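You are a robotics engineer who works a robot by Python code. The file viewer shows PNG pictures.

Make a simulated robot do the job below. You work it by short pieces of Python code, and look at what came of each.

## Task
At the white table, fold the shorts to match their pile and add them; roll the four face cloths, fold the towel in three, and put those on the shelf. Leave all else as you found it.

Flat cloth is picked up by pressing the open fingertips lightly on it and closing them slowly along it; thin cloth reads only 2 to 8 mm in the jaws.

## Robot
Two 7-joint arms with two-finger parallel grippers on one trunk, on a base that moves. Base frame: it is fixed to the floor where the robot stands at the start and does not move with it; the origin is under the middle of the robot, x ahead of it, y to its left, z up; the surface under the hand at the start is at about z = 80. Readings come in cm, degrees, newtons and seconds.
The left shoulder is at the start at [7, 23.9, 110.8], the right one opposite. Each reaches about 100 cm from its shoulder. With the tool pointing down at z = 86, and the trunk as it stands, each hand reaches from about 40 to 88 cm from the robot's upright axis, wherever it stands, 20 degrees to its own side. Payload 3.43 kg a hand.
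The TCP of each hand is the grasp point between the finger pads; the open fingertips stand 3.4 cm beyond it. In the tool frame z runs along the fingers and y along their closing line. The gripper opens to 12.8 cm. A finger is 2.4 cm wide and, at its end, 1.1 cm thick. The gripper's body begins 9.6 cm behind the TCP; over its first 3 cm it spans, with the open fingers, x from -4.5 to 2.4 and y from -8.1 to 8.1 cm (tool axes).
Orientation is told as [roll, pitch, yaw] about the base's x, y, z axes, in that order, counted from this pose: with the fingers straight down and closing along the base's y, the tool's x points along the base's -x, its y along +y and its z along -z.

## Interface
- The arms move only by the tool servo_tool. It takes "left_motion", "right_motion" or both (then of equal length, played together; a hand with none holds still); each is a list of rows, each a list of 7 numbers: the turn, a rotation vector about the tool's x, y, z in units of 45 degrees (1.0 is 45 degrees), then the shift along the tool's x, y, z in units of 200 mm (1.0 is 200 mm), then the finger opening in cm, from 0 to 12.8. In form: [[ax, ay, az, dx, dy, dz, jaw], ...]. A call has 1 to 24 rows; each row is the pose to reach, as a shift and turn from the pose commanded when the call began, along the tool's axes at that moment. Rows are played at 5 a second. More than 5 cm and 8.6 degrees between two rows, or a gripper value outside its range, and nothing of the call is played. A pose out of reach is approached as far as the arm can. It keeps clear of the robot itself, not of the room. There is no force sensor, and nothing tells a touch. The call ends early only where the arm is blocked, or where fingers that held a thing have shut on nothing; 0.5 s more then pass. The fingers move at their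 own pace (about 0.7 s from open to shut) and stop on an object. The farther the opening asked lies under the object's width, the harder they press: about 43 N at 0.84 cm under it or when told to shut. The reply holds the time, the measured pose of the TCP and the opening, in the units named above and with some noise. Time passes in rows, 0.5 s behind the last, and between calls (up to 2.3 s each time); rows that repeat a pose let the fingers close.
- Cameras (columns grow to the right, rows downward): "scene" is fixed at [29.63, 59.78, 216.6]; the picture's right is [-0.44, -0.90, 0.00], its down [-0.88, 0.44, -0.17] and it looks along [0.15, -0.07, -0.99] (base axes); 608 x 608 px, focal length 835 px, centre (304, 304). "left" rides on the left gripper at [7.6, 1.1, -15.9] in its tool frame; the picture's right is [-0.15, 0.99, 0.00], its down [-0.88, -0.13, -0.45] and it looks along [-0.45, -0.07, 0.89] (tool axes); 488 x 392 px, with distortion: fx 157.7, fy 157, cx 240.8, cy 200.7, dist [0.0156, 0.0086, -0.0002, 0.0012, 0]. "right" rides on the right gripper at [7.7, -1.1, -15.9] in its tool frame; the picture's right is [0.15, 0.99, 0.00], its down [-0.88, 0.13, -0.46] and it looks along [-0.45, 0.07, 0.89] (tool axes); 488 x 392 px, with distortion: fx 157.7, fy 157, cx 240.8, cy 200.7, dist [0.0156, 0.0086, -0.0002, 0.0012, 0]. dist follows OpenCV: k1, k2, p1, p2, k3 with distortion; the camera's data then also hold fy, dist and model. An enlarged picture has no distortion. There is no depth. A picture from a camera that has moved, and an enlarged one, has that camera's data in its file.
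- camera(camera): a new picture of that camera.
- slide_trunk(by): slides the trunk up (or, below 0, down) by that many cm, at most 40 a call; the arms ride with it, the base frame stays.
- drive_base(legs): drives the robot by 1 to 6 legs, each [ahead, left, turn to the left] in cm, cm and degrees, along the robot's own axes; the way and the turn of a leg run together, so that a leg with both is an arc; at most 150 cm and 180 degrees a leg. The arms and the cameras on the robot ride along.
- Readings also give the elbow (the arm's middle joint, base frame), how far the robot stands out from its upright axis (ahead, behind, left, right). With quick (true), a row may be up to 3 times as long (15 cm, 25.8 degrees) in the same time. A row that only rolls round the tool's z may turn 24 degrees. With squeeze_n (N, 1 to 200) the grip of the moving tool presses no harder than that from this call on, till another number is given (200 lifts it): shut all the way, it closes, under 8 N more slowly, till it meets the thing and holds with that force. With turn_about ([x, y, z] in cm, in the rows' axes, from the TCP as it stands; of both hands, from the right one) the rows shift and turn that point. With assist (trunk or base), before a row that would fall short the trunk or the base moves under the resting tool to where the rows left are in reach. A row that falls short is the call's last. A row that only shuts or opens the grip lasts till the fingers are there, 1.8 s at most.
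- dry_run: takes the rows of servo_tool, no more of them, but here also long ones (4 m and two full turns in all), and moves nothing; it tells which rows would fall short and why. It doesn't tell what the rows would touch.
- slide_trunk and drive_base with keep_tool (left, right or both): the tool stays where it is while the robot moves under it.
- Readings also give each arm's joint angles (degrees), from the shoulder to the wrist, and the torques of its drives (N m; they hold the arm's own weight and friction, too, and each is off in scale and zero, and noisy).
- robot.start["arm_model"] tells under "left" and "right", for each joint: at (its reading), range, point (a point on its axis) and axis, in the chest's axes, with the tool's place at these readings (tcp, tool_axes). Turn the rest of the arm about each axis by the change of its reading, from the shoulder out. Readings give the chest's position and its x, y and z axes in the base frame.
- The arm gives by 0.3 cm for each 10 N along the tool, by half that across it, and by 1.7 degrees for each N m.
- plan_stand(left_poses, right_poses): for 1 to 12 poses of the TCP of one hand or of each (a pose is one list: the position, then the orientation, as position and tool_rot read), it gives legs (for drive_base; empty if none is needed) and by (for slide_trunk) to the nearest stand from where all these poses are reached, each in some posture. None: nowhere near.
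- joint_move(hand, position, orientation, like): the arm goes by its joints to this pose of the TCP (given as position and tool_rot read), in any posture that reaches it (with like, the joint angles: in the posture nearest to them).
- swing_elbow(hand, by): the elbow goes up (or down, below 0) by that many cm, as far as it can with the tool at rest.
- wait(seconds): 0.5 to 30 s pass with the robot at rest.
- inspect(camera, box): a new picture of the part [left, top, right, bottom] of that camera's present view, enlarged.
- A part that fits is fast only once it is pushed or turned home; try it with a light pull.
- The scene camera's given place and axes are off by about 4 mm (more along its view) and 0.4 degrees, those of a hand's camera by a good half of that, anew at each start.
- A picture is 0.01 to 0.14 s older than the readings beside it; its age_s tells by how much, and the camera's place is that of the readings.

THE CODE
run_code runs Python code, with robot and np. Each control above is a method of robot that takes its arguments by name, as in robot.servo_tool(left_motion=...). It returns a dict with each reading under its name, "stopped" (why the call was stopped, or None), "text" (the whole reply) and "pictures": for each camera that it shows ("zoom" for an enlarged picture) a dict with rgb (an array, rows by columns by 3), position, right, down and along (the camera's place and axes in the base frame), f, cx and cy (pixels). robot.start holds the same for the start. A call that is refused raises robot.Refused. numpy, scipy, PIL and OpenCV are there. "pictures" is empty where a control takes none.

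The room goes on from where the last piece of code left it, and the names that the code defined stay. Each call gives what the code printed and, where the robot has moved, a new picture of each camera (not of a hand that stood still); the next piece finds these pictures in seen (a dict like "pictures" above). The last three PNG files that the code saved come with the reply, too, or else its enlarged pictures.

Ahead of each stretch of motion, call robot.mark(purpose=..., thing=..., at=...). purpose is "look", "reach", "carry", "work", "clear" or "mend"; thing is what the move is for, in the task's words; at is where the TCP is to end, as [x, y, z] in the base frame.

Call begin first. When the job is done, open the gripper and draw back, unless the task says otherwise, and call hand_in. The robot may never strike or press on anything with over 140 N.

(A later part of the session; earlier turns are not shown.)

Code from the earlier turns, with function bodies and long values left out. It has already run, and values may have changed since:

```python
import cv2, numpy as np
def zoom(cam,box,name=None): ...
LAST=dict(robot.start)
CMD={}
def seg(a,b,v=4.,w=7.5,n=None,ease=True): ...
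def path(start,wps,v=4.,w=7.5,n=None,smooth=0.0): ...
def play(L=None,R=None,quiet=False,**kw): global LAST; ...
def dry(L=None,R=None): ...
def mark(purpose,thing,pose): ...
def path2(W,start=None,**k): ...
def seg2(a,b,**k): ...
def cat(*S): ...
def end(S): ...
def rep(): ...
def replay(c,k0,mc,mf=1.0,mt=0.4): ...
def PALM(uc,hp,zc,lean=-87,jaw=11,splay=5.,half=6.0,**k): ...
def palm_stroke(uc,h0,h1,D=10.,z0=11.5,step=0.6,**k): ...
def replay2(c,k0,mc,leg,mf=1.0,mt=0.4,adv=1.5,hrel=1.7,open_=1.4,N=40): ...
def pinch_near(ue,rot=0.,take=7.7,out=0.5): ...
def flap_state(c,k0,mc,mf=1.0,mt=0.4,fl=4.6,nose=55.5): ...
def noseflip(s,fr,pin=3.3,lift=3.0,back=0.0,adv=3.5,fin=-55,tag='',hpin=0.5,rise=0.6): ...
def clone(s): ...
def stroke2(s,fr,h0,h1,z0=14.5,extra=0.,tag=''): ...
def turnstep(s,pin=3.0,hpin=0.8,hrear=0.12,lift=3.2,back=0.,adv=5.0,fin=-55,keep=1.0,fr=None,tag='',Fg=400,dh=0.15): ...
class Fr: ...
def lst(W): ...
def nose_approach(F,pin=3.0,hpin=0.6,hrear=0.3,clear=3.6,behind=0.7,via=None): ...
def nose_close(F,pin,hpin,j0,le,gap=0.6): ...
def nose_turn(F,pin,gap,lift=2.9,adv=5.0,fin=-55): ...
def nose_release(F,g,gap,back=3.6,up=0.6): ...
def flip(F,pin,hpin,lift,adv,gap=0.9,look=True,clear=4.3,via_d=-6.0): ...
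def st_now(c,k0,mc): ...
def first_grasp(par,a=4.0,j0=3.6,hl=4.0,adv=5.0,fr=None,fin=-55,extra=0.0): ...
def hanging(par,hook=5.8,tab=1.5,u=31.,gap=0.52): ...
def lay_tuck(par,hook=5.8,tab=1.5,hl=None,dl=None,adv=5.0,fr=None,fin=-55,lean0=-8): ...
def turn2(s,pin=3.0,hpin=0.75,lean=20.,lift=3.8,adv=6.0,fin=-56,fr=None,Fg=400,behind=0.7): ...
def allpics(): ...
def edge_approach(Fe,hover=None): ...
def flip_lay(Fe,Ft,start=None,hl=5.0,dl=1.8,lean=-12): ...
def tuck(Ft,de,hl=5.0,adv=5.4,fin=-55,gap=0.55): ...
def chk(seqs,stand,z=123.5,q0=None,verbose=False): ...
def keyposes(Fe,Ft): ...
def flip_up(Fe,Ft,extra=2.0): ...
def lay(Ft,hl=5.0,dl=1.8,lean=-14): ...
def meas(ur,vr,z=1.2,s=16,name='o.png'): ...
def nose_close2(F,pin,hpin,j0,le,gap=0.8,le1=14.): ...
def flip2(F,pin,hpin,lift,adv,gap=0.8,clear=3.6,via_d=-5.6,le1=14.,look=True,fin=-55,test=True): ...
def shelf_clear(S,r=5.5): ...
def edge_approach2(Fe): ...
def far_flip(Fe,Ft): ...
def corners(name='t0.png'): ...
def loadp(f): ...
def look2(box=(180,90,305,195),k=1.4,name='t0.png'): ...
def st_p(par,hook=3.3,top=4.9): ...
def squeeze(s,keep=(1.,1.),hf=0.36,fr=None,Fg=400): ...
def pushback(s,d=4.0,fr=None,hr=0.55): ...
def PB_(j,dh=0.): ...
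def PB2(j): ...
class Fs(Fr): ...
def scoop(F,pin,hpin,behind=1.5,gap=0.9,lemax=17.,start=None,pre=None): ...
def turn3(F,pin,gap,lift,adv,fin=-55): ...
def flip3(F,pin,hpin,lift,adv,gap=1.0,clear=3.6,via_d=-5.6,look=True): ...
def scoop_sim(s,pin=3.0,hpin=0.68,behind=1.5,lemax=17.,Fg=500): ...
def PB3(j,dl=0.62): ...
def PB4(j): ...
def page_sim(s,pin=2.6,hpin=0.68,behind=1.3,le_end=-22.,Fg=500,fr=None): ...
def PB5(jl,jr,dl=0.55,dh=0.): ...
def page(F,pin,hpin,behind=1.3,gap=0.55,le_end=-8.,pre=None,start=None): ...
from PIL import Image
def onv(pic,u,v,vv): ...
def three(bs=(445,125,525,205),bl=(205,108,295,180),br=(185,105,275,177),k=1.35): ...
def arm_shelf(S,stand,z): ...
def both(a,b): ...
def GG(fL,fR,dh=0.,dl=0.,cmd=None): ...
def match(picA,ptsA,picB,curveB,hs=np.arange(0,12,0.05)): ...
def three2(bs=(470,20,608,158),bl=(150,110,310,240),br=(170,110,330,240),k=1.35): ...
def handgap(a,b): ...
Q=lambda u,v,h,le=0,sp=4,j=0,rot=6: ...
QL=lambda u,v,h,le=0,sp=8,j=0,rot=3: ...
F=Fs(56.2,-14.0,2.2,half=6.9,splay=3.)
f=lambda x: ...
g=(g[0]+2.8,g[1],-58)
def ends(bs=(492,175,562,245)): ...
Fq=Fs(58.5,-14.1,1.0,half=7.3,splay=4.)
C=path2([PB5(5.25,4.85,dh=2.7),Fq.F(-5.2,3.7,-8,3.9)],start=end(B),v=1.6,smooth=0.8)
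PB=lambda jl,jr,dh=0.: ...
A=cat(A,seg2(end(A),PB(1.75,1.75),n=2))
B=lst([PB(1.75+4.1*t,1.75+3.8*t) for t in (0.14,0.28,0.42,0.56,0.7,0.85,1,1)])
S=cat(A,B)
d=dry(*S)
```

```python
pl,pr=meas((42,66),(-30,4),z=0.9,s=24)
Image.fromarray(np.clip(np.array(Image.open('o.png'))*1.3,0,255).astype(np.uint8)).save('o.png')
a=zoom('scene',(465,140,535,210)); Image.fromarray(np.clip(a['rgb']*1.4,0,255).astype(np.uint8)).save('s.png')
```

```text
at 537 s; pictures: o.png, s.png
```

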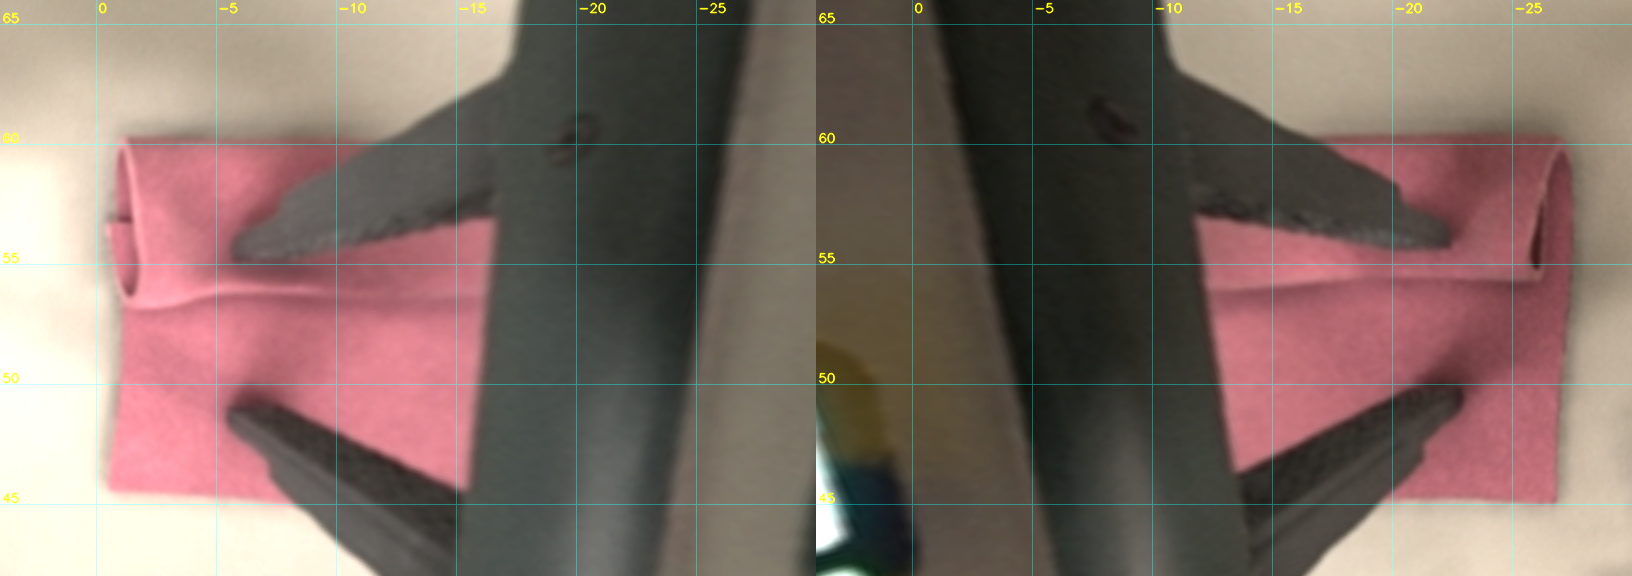

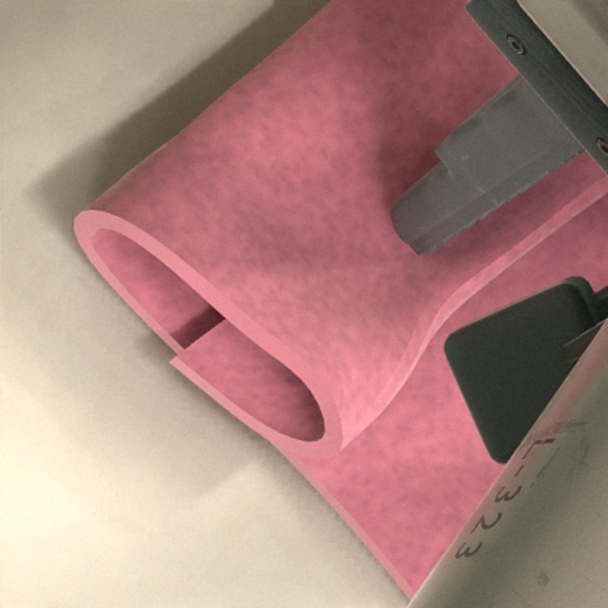

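```python
def upper(F,u,H,lean,jaw,gap=None): return F.F(u,H,lean,jaw,which='rear',gap=gap)
Fn=Fs(55.35,-14.05,0.6,half=7.2,splay=3.)
def NP(j,cmd=None):
    jj=max(j,0.5); le=-min(16,np.degrees(np.arcsin(0.5/(jj+1.1))))
    return upper(Fn,0.1,1.0,le,j if cmd is None else cmd,gap=jj)
S=lst([NP(j) for j in (5.3,4.4,3.5,2.7,2.0,1.5,1.0)]+[NP(0.5,0)]*3)
d=dry(*S); print(d['text'][:100]); mark('mend','face cloths',Fn.P(2.6,2,-55,0)[1]); play(*S,quiet=True,squeeze_n=12); rep(); look2(box=(195,115,290,195),name='t1.png',k=1.3)
```

```text
every row is in reach
every row is in reach
tips [array([55.16, -6.86,  1.04]), array([ 55.27, -21.25,   0.93])] gaps 2.56 1.65
at 540 s; pictures: scene, right, left, t1.png
```

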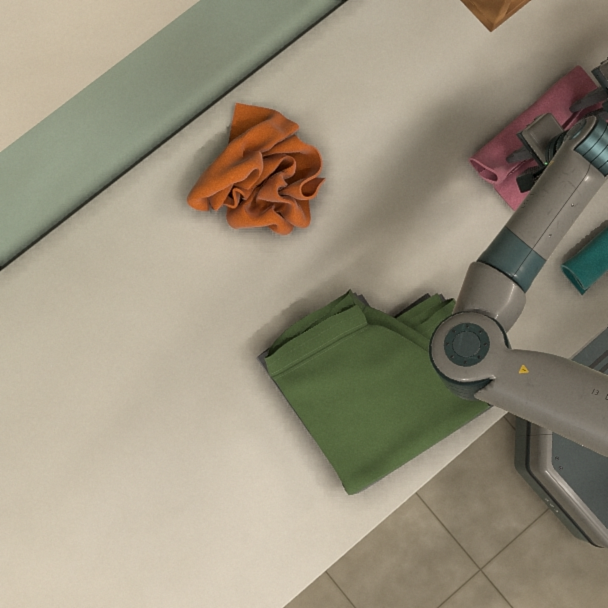

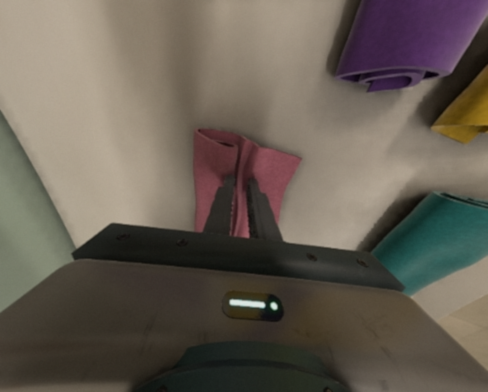

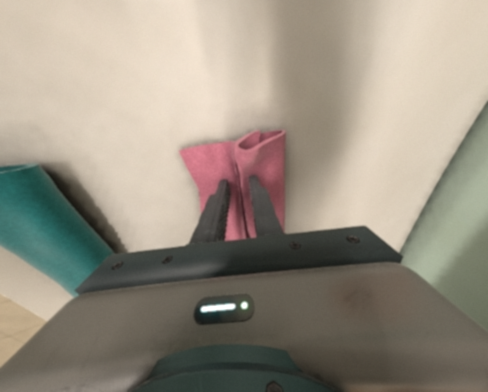

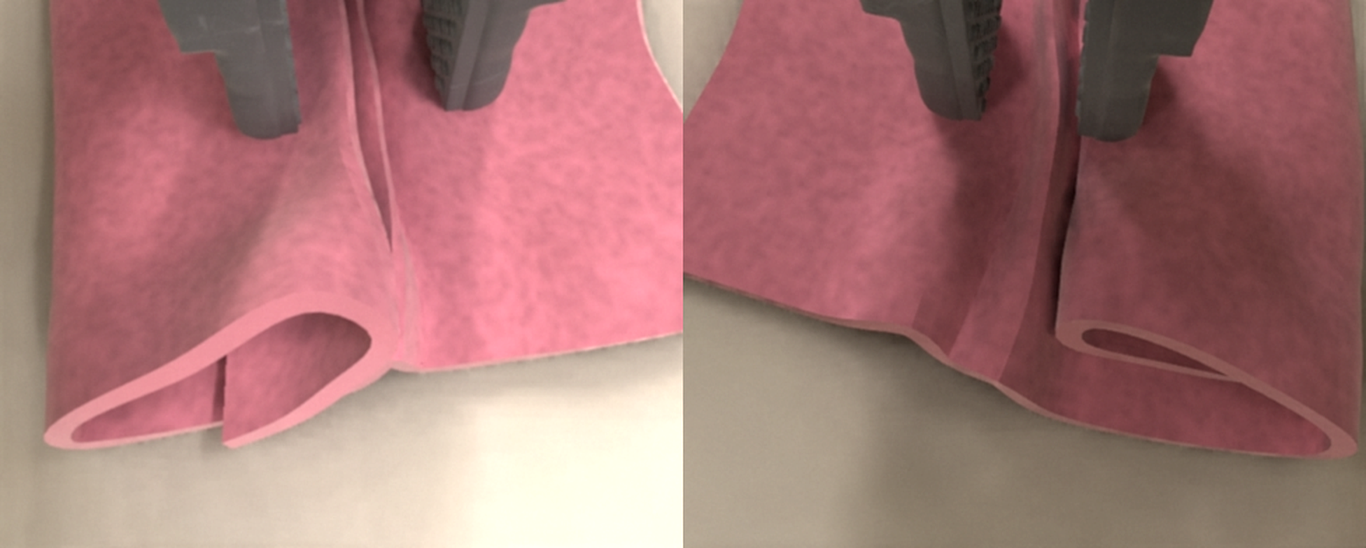

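```python
Fn=Fs(56.2,-14.05,-1.2,half=7.2,splay=3.)
def OP(jl,jr,H=1.15,hf=0.38):
    o=[]
    for i,j in enumerate((jl,jr)):
        le=-min(17,np.degrees(np.arcsin((H-hf)/(j+1.1)))); o.append(upper(Fn,0,H,le,j)[i])
    return tuple(o)
S=lst([OP(2.6+4.3*t,1.7+4.6*t) for t in (0.12,0.3,0.5,0.7,0.88,1.0)]+[OP(6.6,6.1,1.35,0.9),OP(5.4,5.0,1.4,1.1),OP(4.2,3.8,1.4,1.0),OP(4.2,3.8,1.4,1.0)])
mark('mend','face cloths',S[1][-1]); play(*S,quiet=True,squeeze_n=25); rep(); look2(box=(180,105,305,205),name='t1.png',k=1.3)
pl,pr=meas((42,66),(-30,4),z=1.1,s=24)
Image.fromarray(np.clip(np.array(Image.open('o.png'))*1.3,0,255).astype(np.uint8)).save('o.png')
```

```text
tips [array([54.3 , -6.82,  1.21]), array([ 54.21, -21.24,   1.25])] gaps 4.16 3.76
at 542 s; pictures: scene, right, left, t1.png, o.png
```

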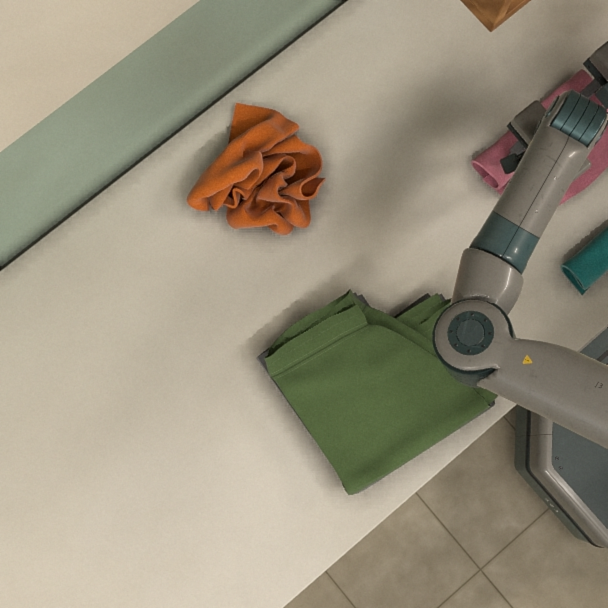

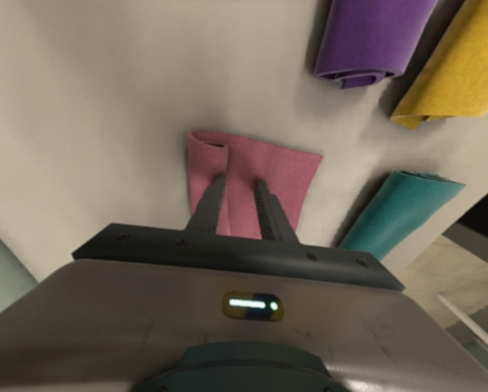

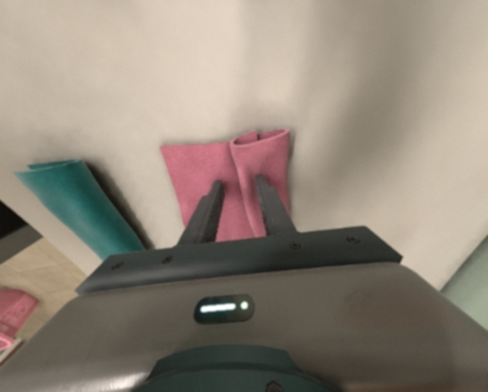

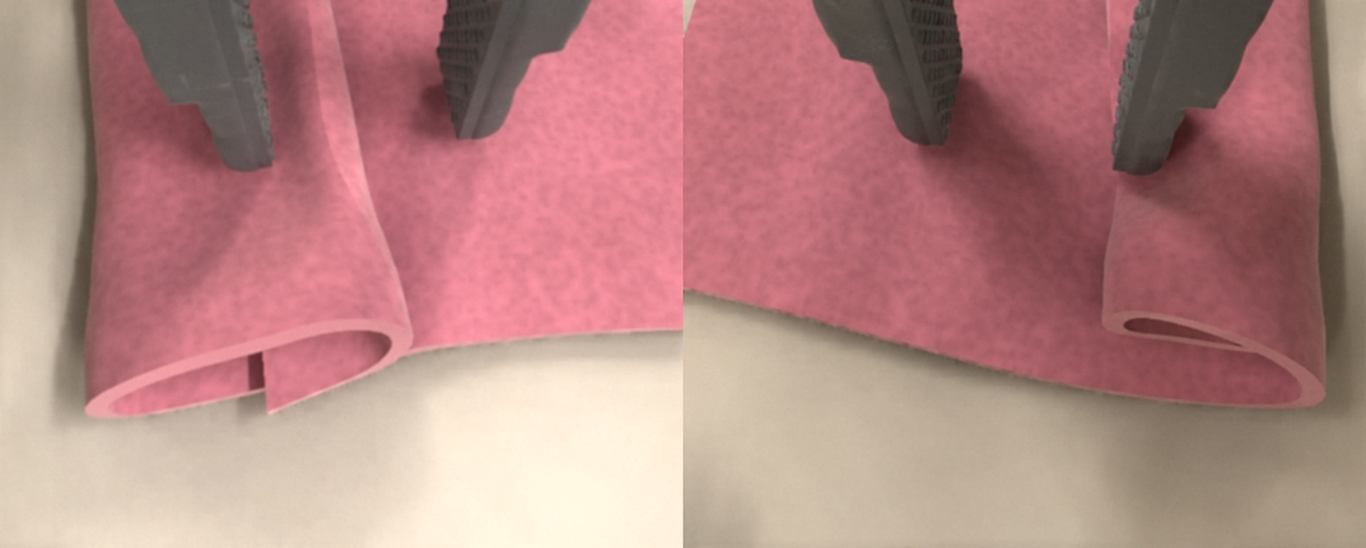

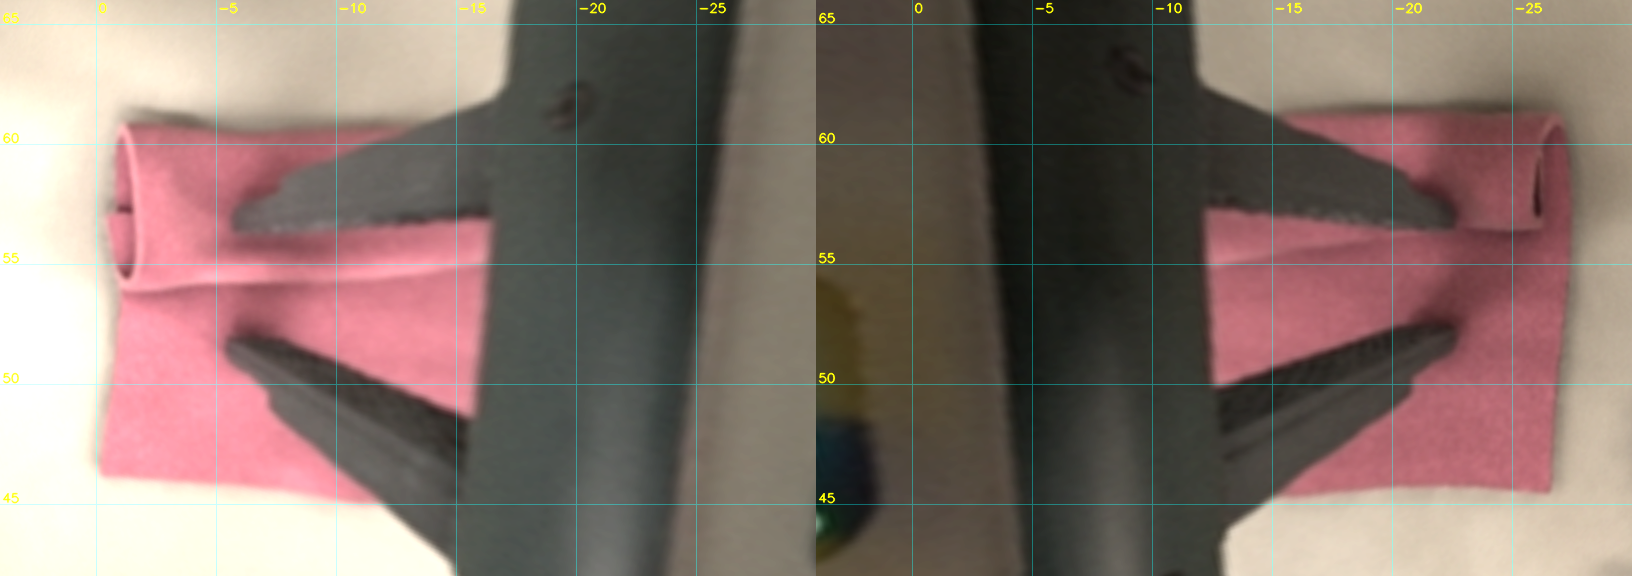

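```python
def NP(j,cmd=None):
    jj=max(j,0.55); le=-min(20,np.degrees(np.arcsin(0.68/(jj+1.1))))
    return upper(Fn,0.0,1.33,le,j if cmd is None else cmd,gap=jj)[0]
L=[NP(j) for j in (3.4,2.7,2.1,1.55,1.0)]+[NP(0.5,0)]*3
mark('mend','face cloths',L[-1]); play(L,None,quiet=True,squeeze_n=15); rep(); look2(box=(195,115,290,195),name='t1.png',k=1.3)
```

```text
tips [array([56.05, -6.84,  1.23]), array([ 54.22, -21.22,   1.26])] gaps 1.2 3.76
at 544 s; pictures: scene, left, t1.png
```

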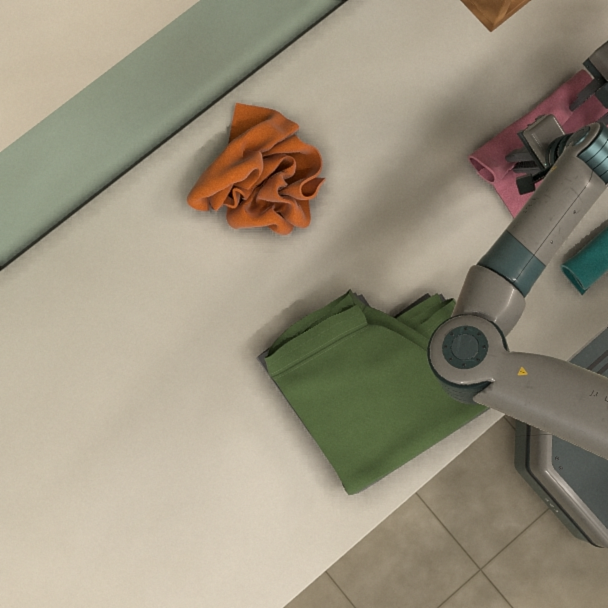

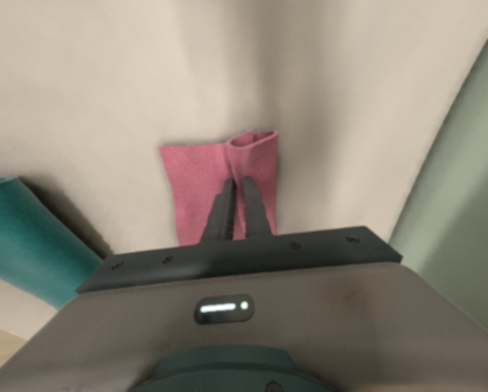

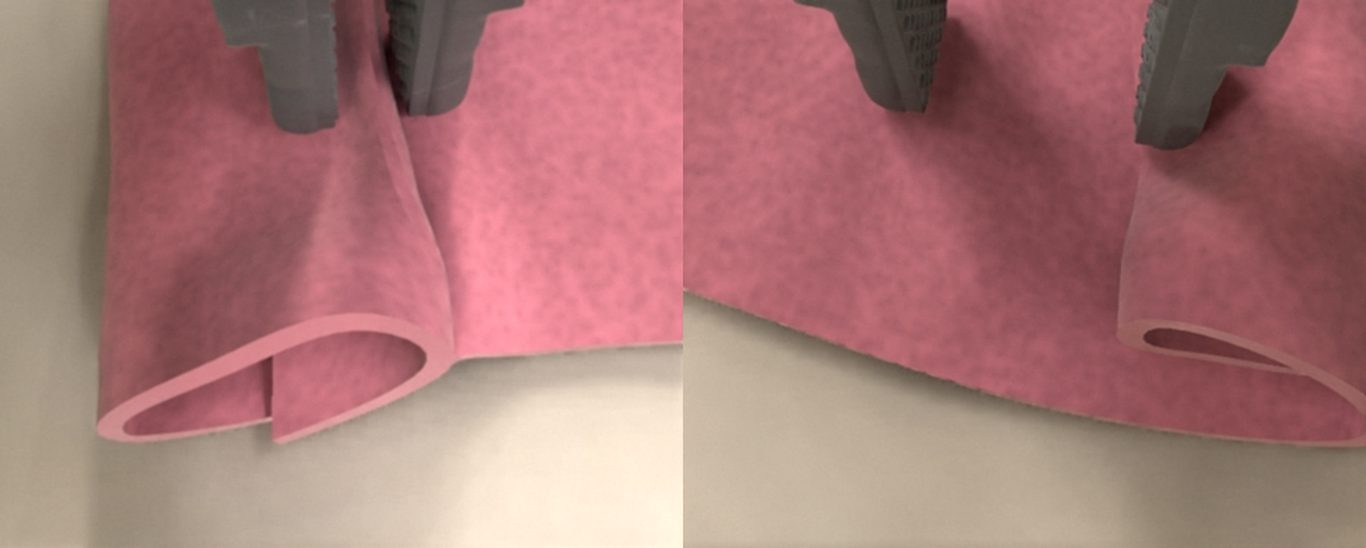

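```python
L=path(CMD['left'],[Fn.P(-0.1,1.7,-24,0)[0],Fn.P(0.9,2.7,-42,0)[0]],v=0.5,w=5,smooth=0.3)
play(L,None,quiet=True,squeeze_n=25); rep(); look2(box=(195,115,290,195),name='t1.png',k=1.3)
```

```text
tips [array([57.22, -6.86,  2.67]), array([ 54.23, -21.22,   1.25])] gaps 0.43 3.76
at 546 s; pictures: scene, left, t1.png
```

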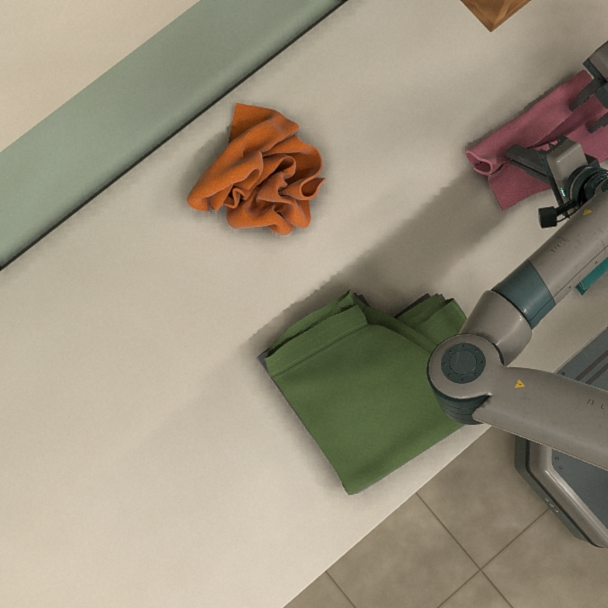

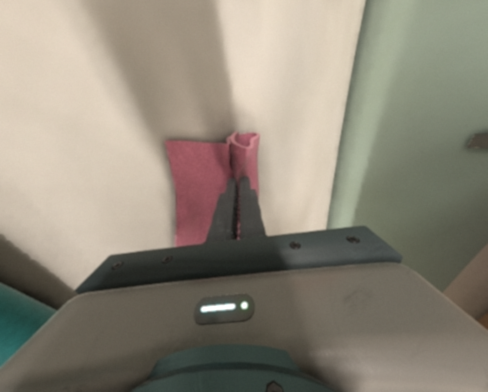

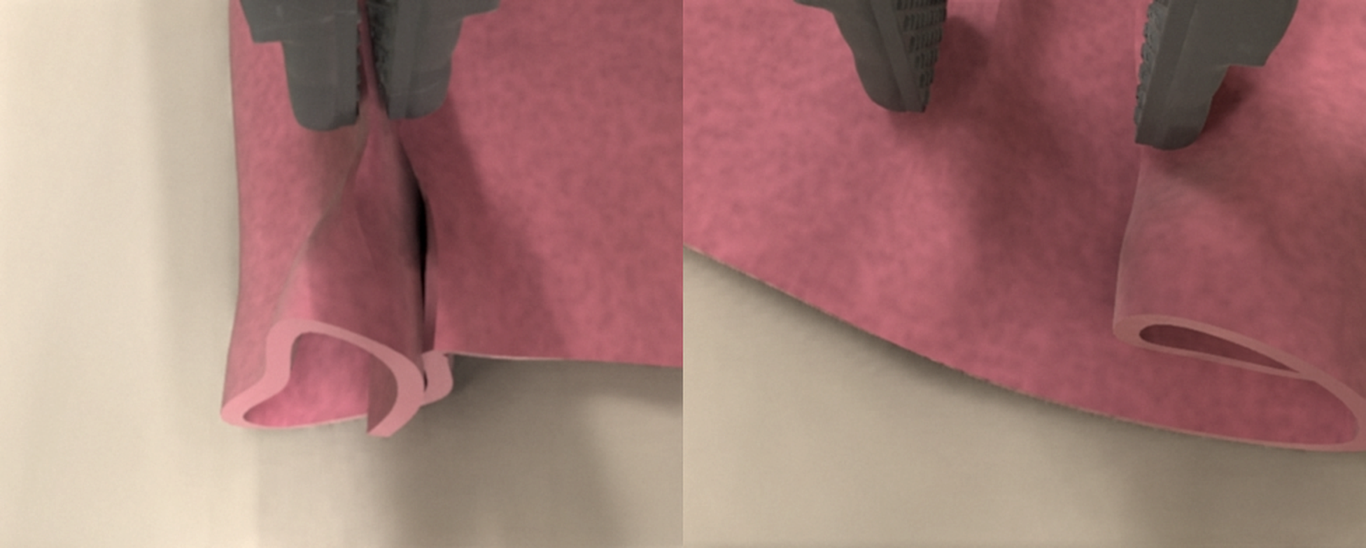

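```python
a=zoom('scene',(460,125,550,215)); b=zoom('left',(205,120,275,200))
W=Image.new('RGB',(608*2+488*1,608)); f=lambda x:Image.fromarray(np.clip(x*1.5,0,255).astype(np.uint8))
c=zoom('scene',(490,130,535,175))
W.paste(f(a['rgb']),(0,0)); W.paste(f(c['rgb']),(608,0)); W.paste(f(b['rgb'][::-1,::-1]),(1216,0)); W.save('t0.png')
```

```text
at 546 s; pictures: t0.png
```

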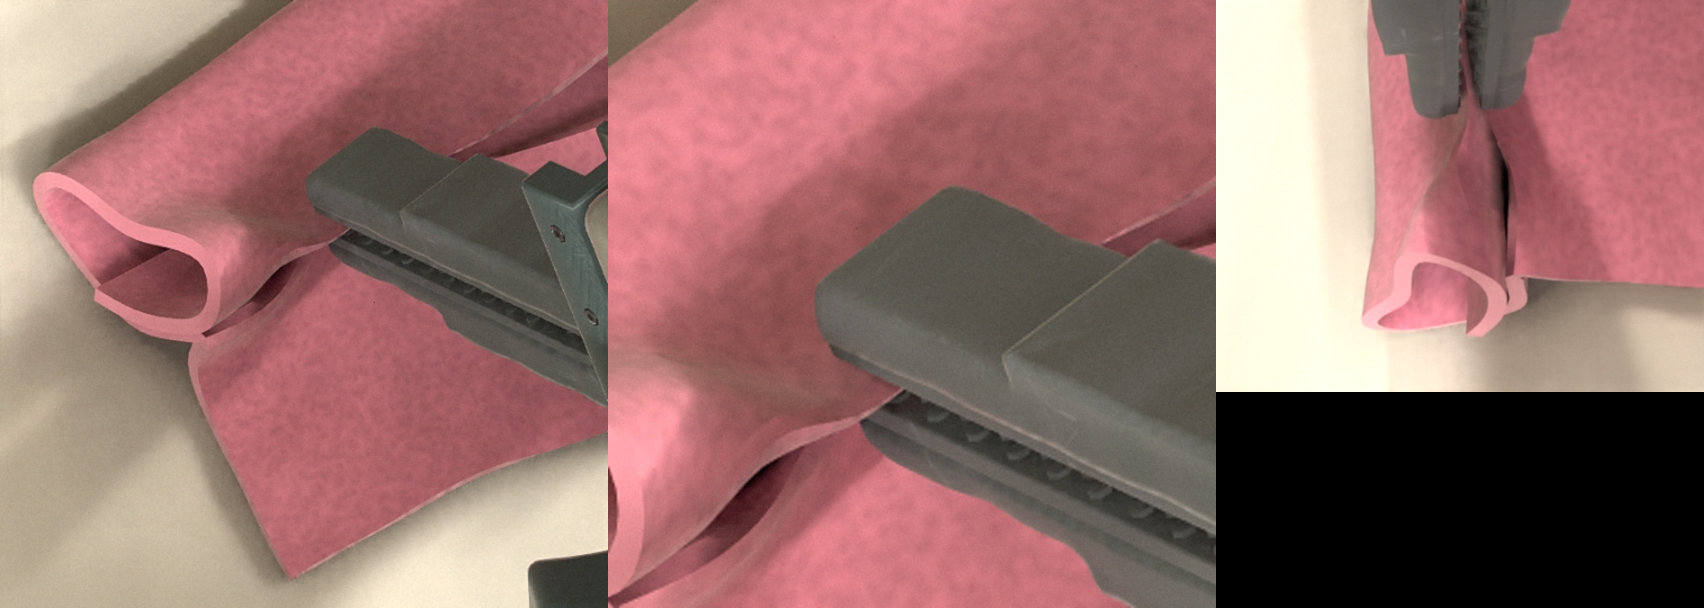

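```python
L=path(CMD['left'],[upper(Fn,0.6,1.5,-22,0,gap=0.5)[0]],v=0.7,w=7)
for j,H,hf in ((1.3,1.5,0.45),(2.1,1.5,0.36),(2.9,1.5,0.33),(3.7,1.5,0.33),(4.5,1.5,0.33),(5.0,1.7,0.5)):
    L.append(upper(Fn,0.6,H,-min(24,np.degrees(np.arcsin((H-hf)/(j+1.1)))),j)[0])
L+=path(L[-1],[upper(Fn,-0.6,3.2,-12,3.6)[0],upper(Fn,-1.6,3.3,-11,1.75)[0]],n=4)
L+=[L[-1]]
mark('mend','face cloths',L[-1]); play(L,None,quiet=True); rep(); look2(box=(180,105,305,205),name='t1.png',k=1.3)
pl,pr=meas((42,66),(-30,4),z=1.0,s=24)
Image.fromarray(np.clip(np.array(Image.open('o.png'))*1.3,0,255).astype(np.uint8)).save('o.png')
```

```text
tips [array([53.9 , -6.81,  3.13]), array([ 54.23, -21.23,   1.25])] gaps 1.86 3.76
at 549 s; pictures: scene, left, t1.png, o.png
```

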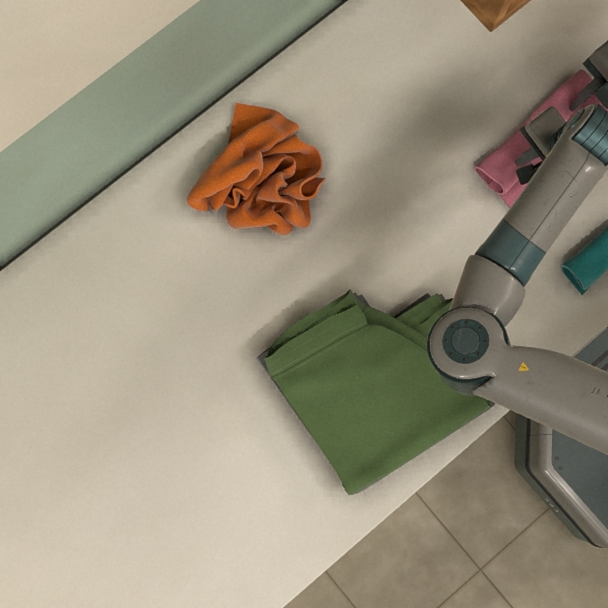

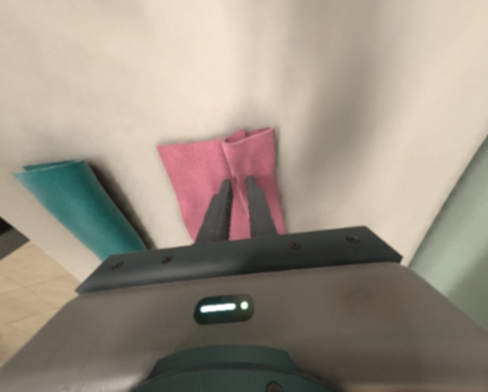

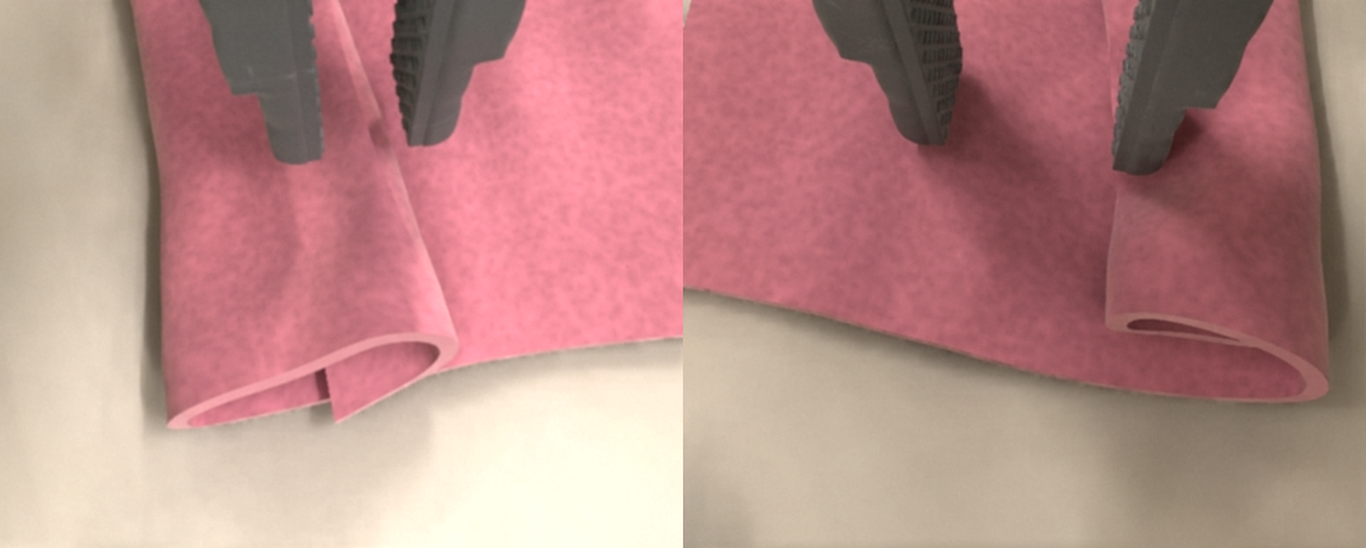

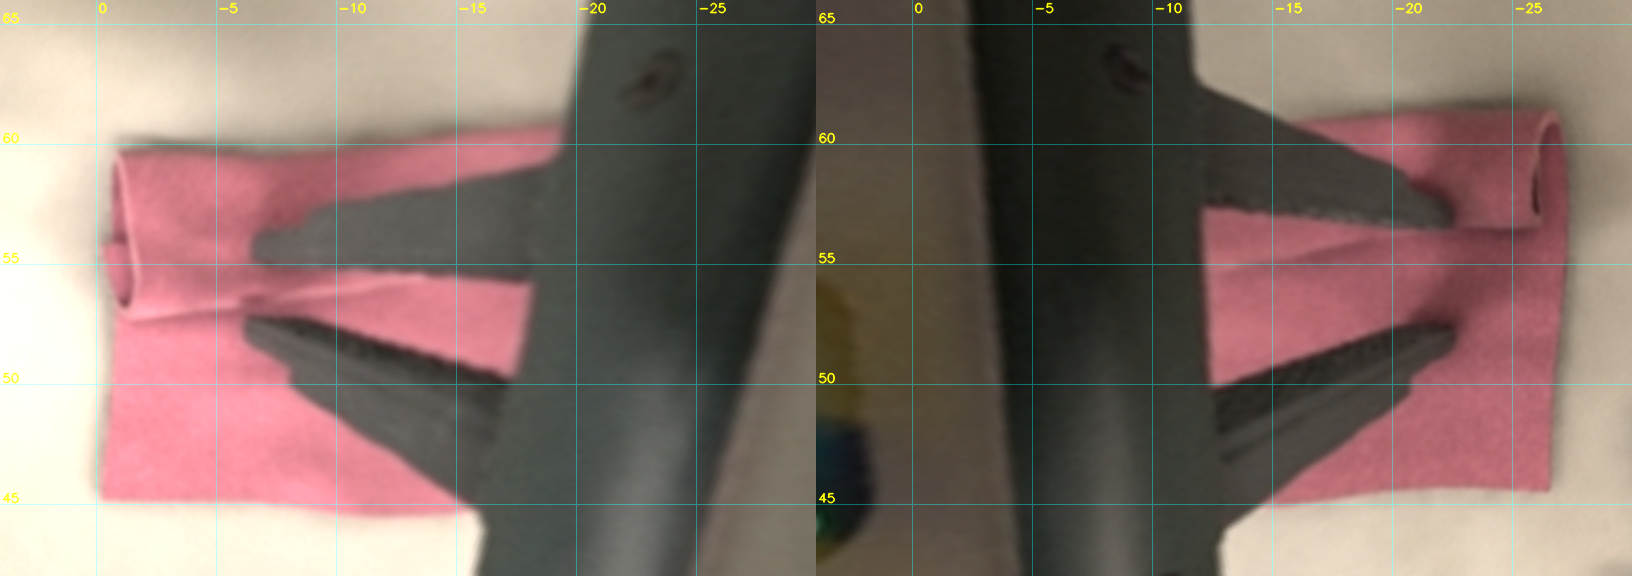

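```python
Fp=Fs(51.15,-5.2,4,half=0.,splay=5.)
L=path(CMD['left'],[PB5(1.75,1.75,dh=2.2)[0],PB5(1.75,1.75,dh=0.8)[0]],v=1.5,smooth=0.6); L+=seg(L[-1],PB5(1.75,1.75)[0],n=2)
L+=[PB5(j,j)[0] for j in (2.25,2.8,3.35,3.9,4.45,5.0,5.3)]; L+=[L[-1]]
Fq=Fs(61.2,-14.0,0.5,half=7.3,splay=4.)
L2=path(L[-1],[PB5(5.3,5.3,dh=2.7)[0],Fq.F(-4.6,3.7,-8,3.9)[0]],v=1.6,smooth=0.8)
R=[CMD['right']]*(len(L))+path(CMD['right'],[upper(Fn,0.2,3.6,-6,3.8)[1],Fq.F(-4.6,3.7,-8,3.9)[1]],n=len(L2),smooth=0.8)
S=(L+L2,R); d=dry(*S); print(d['text'][:100],shelf_clear(S),min(handgap(a,b) for a,b in zip(*S)))
if 'short' not in d['text']:
    mark('mend','face cloths',L[-1]); play(*S,quiet=True); rep(); pl,pr=meas((42,66),(-30,4),z=1.0,s=24)
    Image.fromarray(np.clip(np.array(Image.open('o.png'))*1.3,0,255).astype(np.uint8)).save('o.png'); look2(box=(190,105,292,187),k=1.4)
```

```text
every row is in reach
every row is in reach 7.8 7.4
tips [array([58.46, -6.77,  3.94]), array([ 58.65, -21.3 ,   3.91])] gaps 3.94 3.76
at 554 s; pictures: scene, right, left, o.png, t0.png
```

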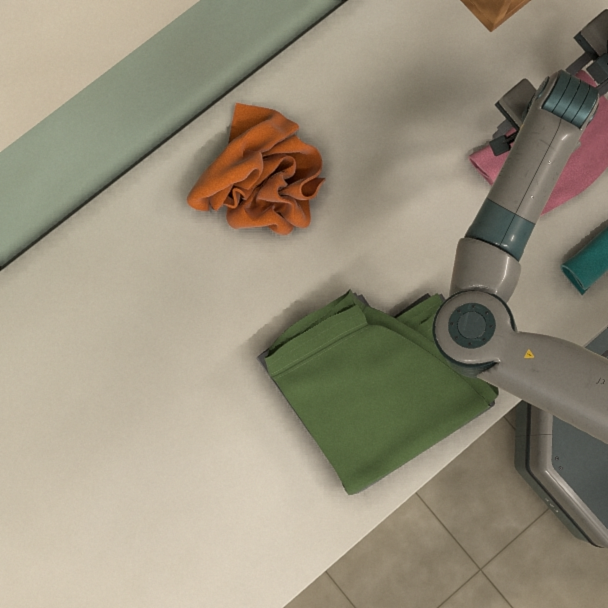

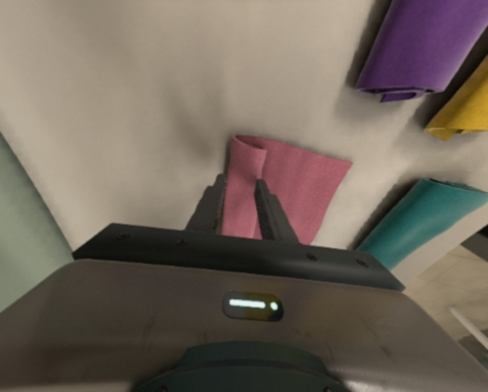

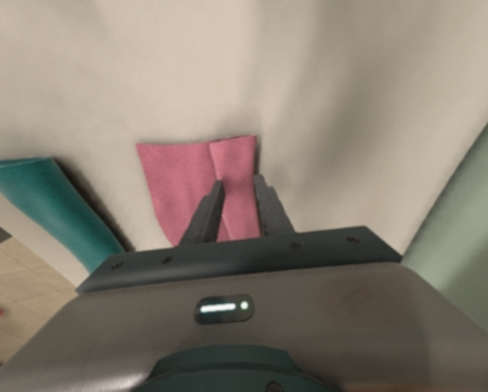

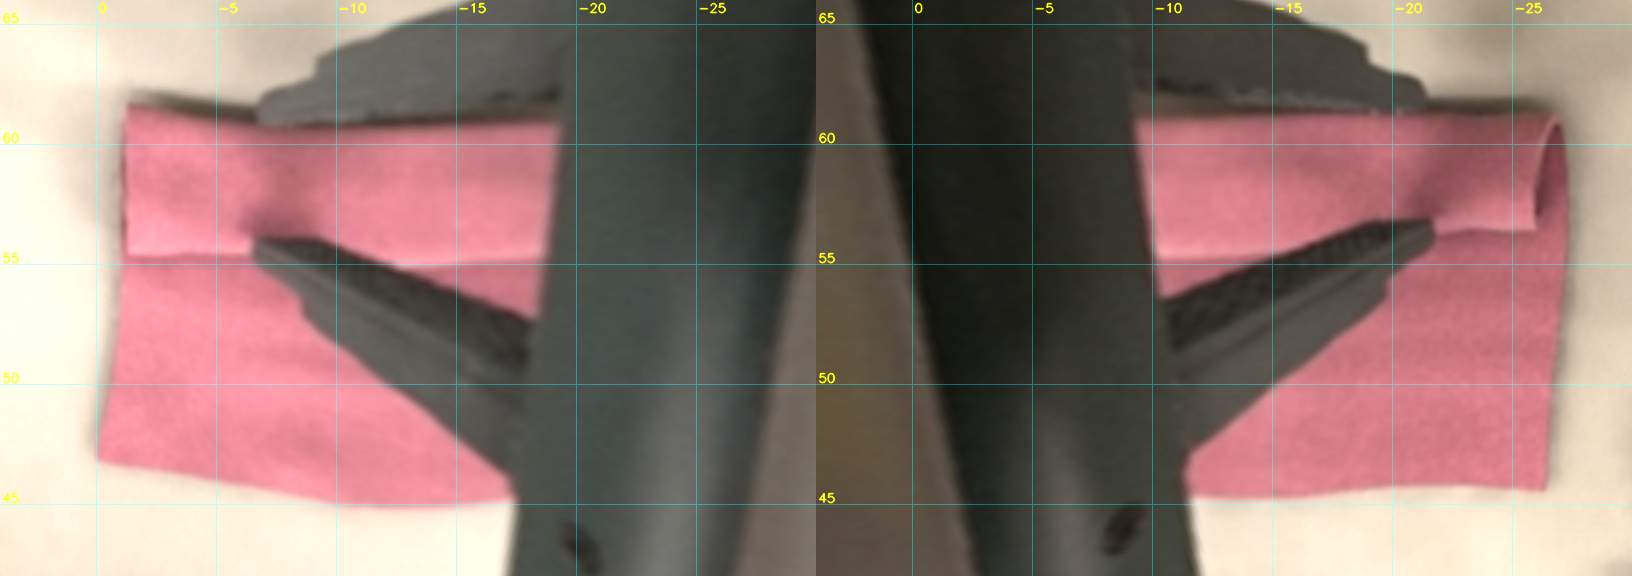

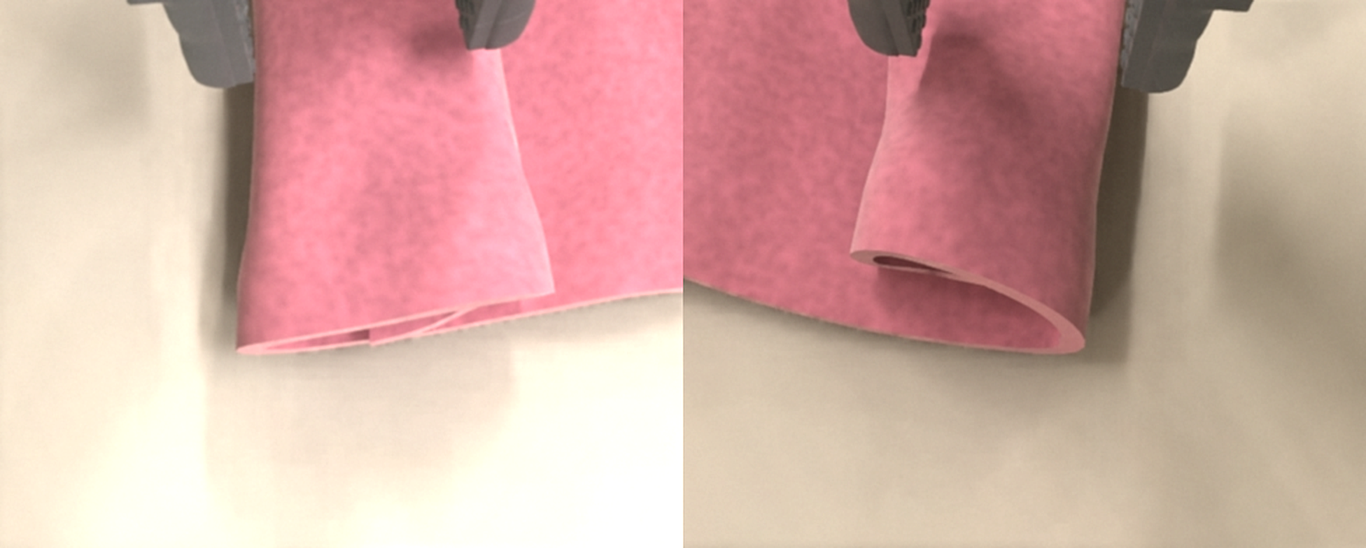

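```python
def hold_release(F,g,gap,fwd,Hp,hf=0.5,hold=2):
    d,he,fin=g; a=np.radians(abs(fin)); u0=d+gap/2*np.cos(a); H0=he+gap/2*np.sin(a); j1=gap+0.85
    H1=max(H0,hf+(j1+1.1)*np.sin(np.radians(52)))
    rows=[upper(F,u0,H1,-52,j1),upper(F,u0-fwd*0.3,H1,-52,j1),upper(F,u0-fwd*0.8,H1,-48,j1+0.15)]
    for aa,f in ((40,0.05),(32,0.25),(24,0.55),(16.5,0.85),(11,1.0)):
        H=H1+(Hp-H1)*f; j=min(4.2,max(rows[-1][0][2],(H-hf)/np.sin(np.radians(aa))-1.1)); rows.append(upper(F,u0-fwd,H,-aa,j))
    return lst(rows+[rows[-1]]*hold),u0-fwd
F=Fs(61.05,-14.0,0.3,half=7.3,splay=3.)
pin=2.55
S=page(F,pin,0.85,le_end=-6,pre=[F.F(-pin-0.4,2.8,2,pin+1.35)]); d=dry(*S); print(d['text'][:100],shelf_clear(S))
if 'short' not in d['text'] and shelf_clear(S)>1.4:
    mark('work','face cloths',F.P(-8,2,-55,0)[1]); play(*S,squeeze_n=20,quiet=True); rep(); look2(box=(195,115,290,195),name='t1.png',k=1.3)
    if 0.35<min(LAST['left_finger_gap'],LAST['right_finger_gap']):
        F.splay=5.; S,g=turn3(F,pin,0.55,4.0,5.9,fin=-57); play(*S,quiet=True); rep(); a,b,c=ends(bs=(470,145,545,220))
```

```text
every row is in reach
every row is in reach 2.7
tips [array([58.84, -6.74,  1.1 ]), array([ 58.95, -21.28,   1.2 ])] gaps 0.93 0.98
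tips [array([52.84, -6.77,  1.89]), array([ 52.96, -21.34,   1.89])] gaps 0.51 0.67
at 560 s; pictures: scene, right, left, t1.png, t0.png
```

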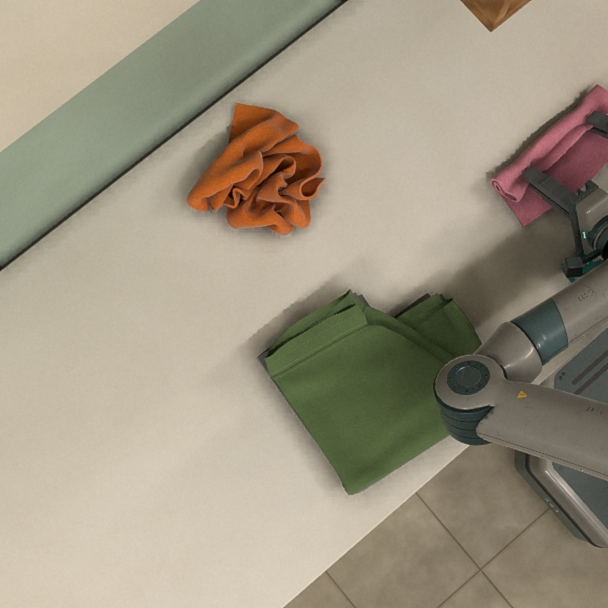

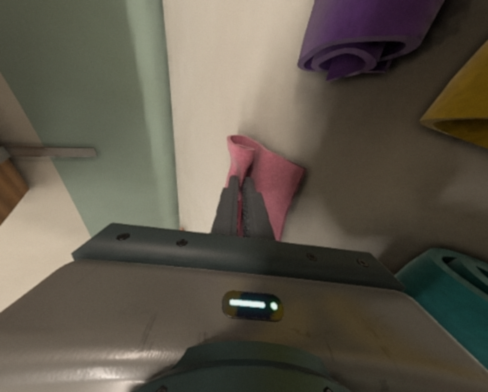

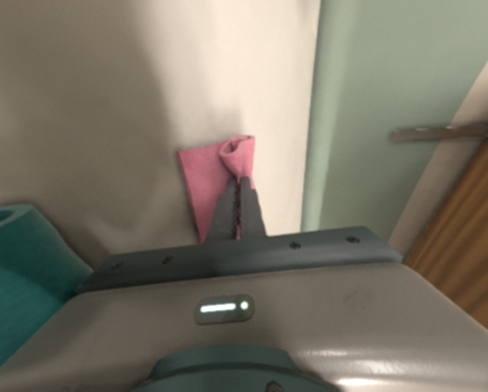

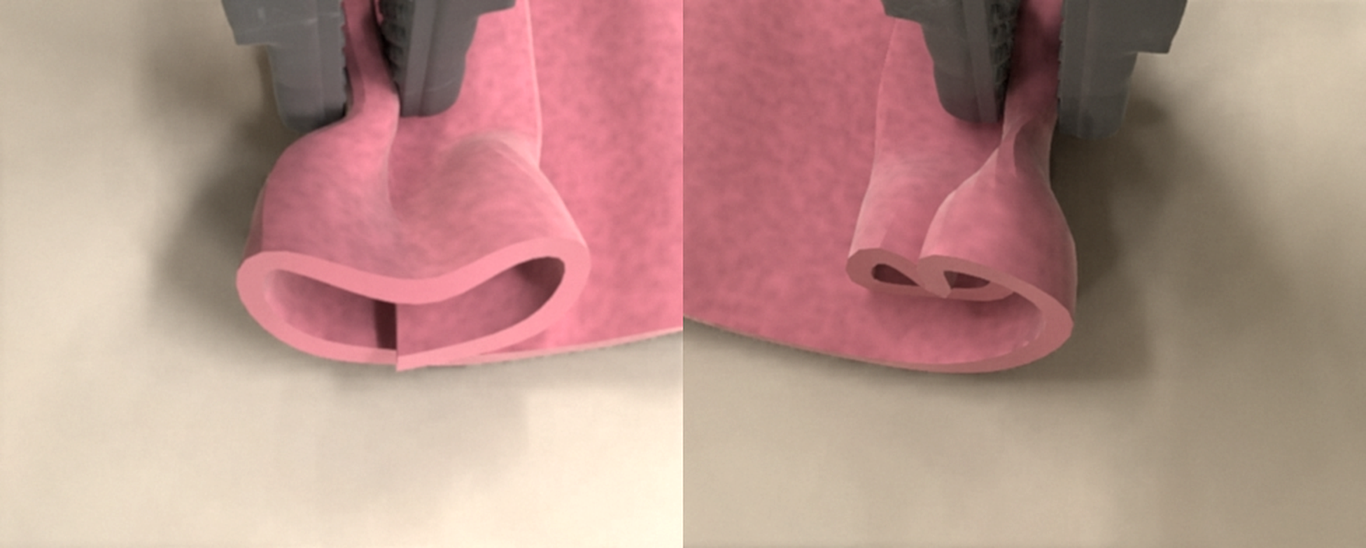

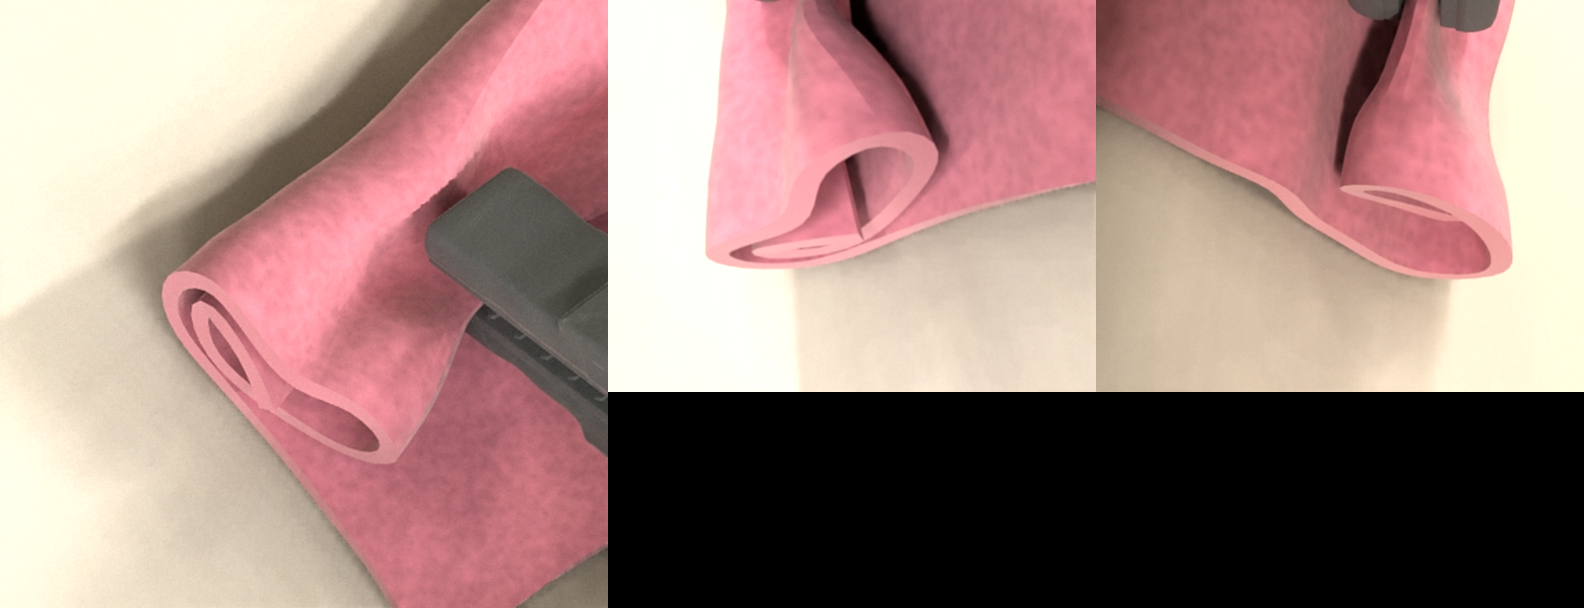

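```python
S,up_=hold_release(F,g,0.6,0.9,1.45); d=dry(*S); print(d['text'][:100],[round(p[2],1) for p in S[0]])
play(*S,quiet=True); rep(); look2(box=(180,105,305,205),name='t1.png',k=1.3)
pl,pr=meas((40,64),(-30,4),z=1.2,s=24)
Image.fromarray(np.clip(np.array(Image.open('o.png'))*1.3,0,255).astype(np.uint8)).save('o.png')
```

```text
every row is in reach
every row is in reach [1.4, 1.4, 1.6, np.float64(1.9), np.float64(2.2), np.float64(2.4), np.float64(2.8), np.float64(3.9), np.float64(3.9), np.float64(3.9)]
tips [array([50.22, -6.84,  1.2 ]), array([ 50.25, -21.32,   1.17])] gaps 3.87 3.9
at 562 s; pictures: scene, right, left, t1.png, o.png
```

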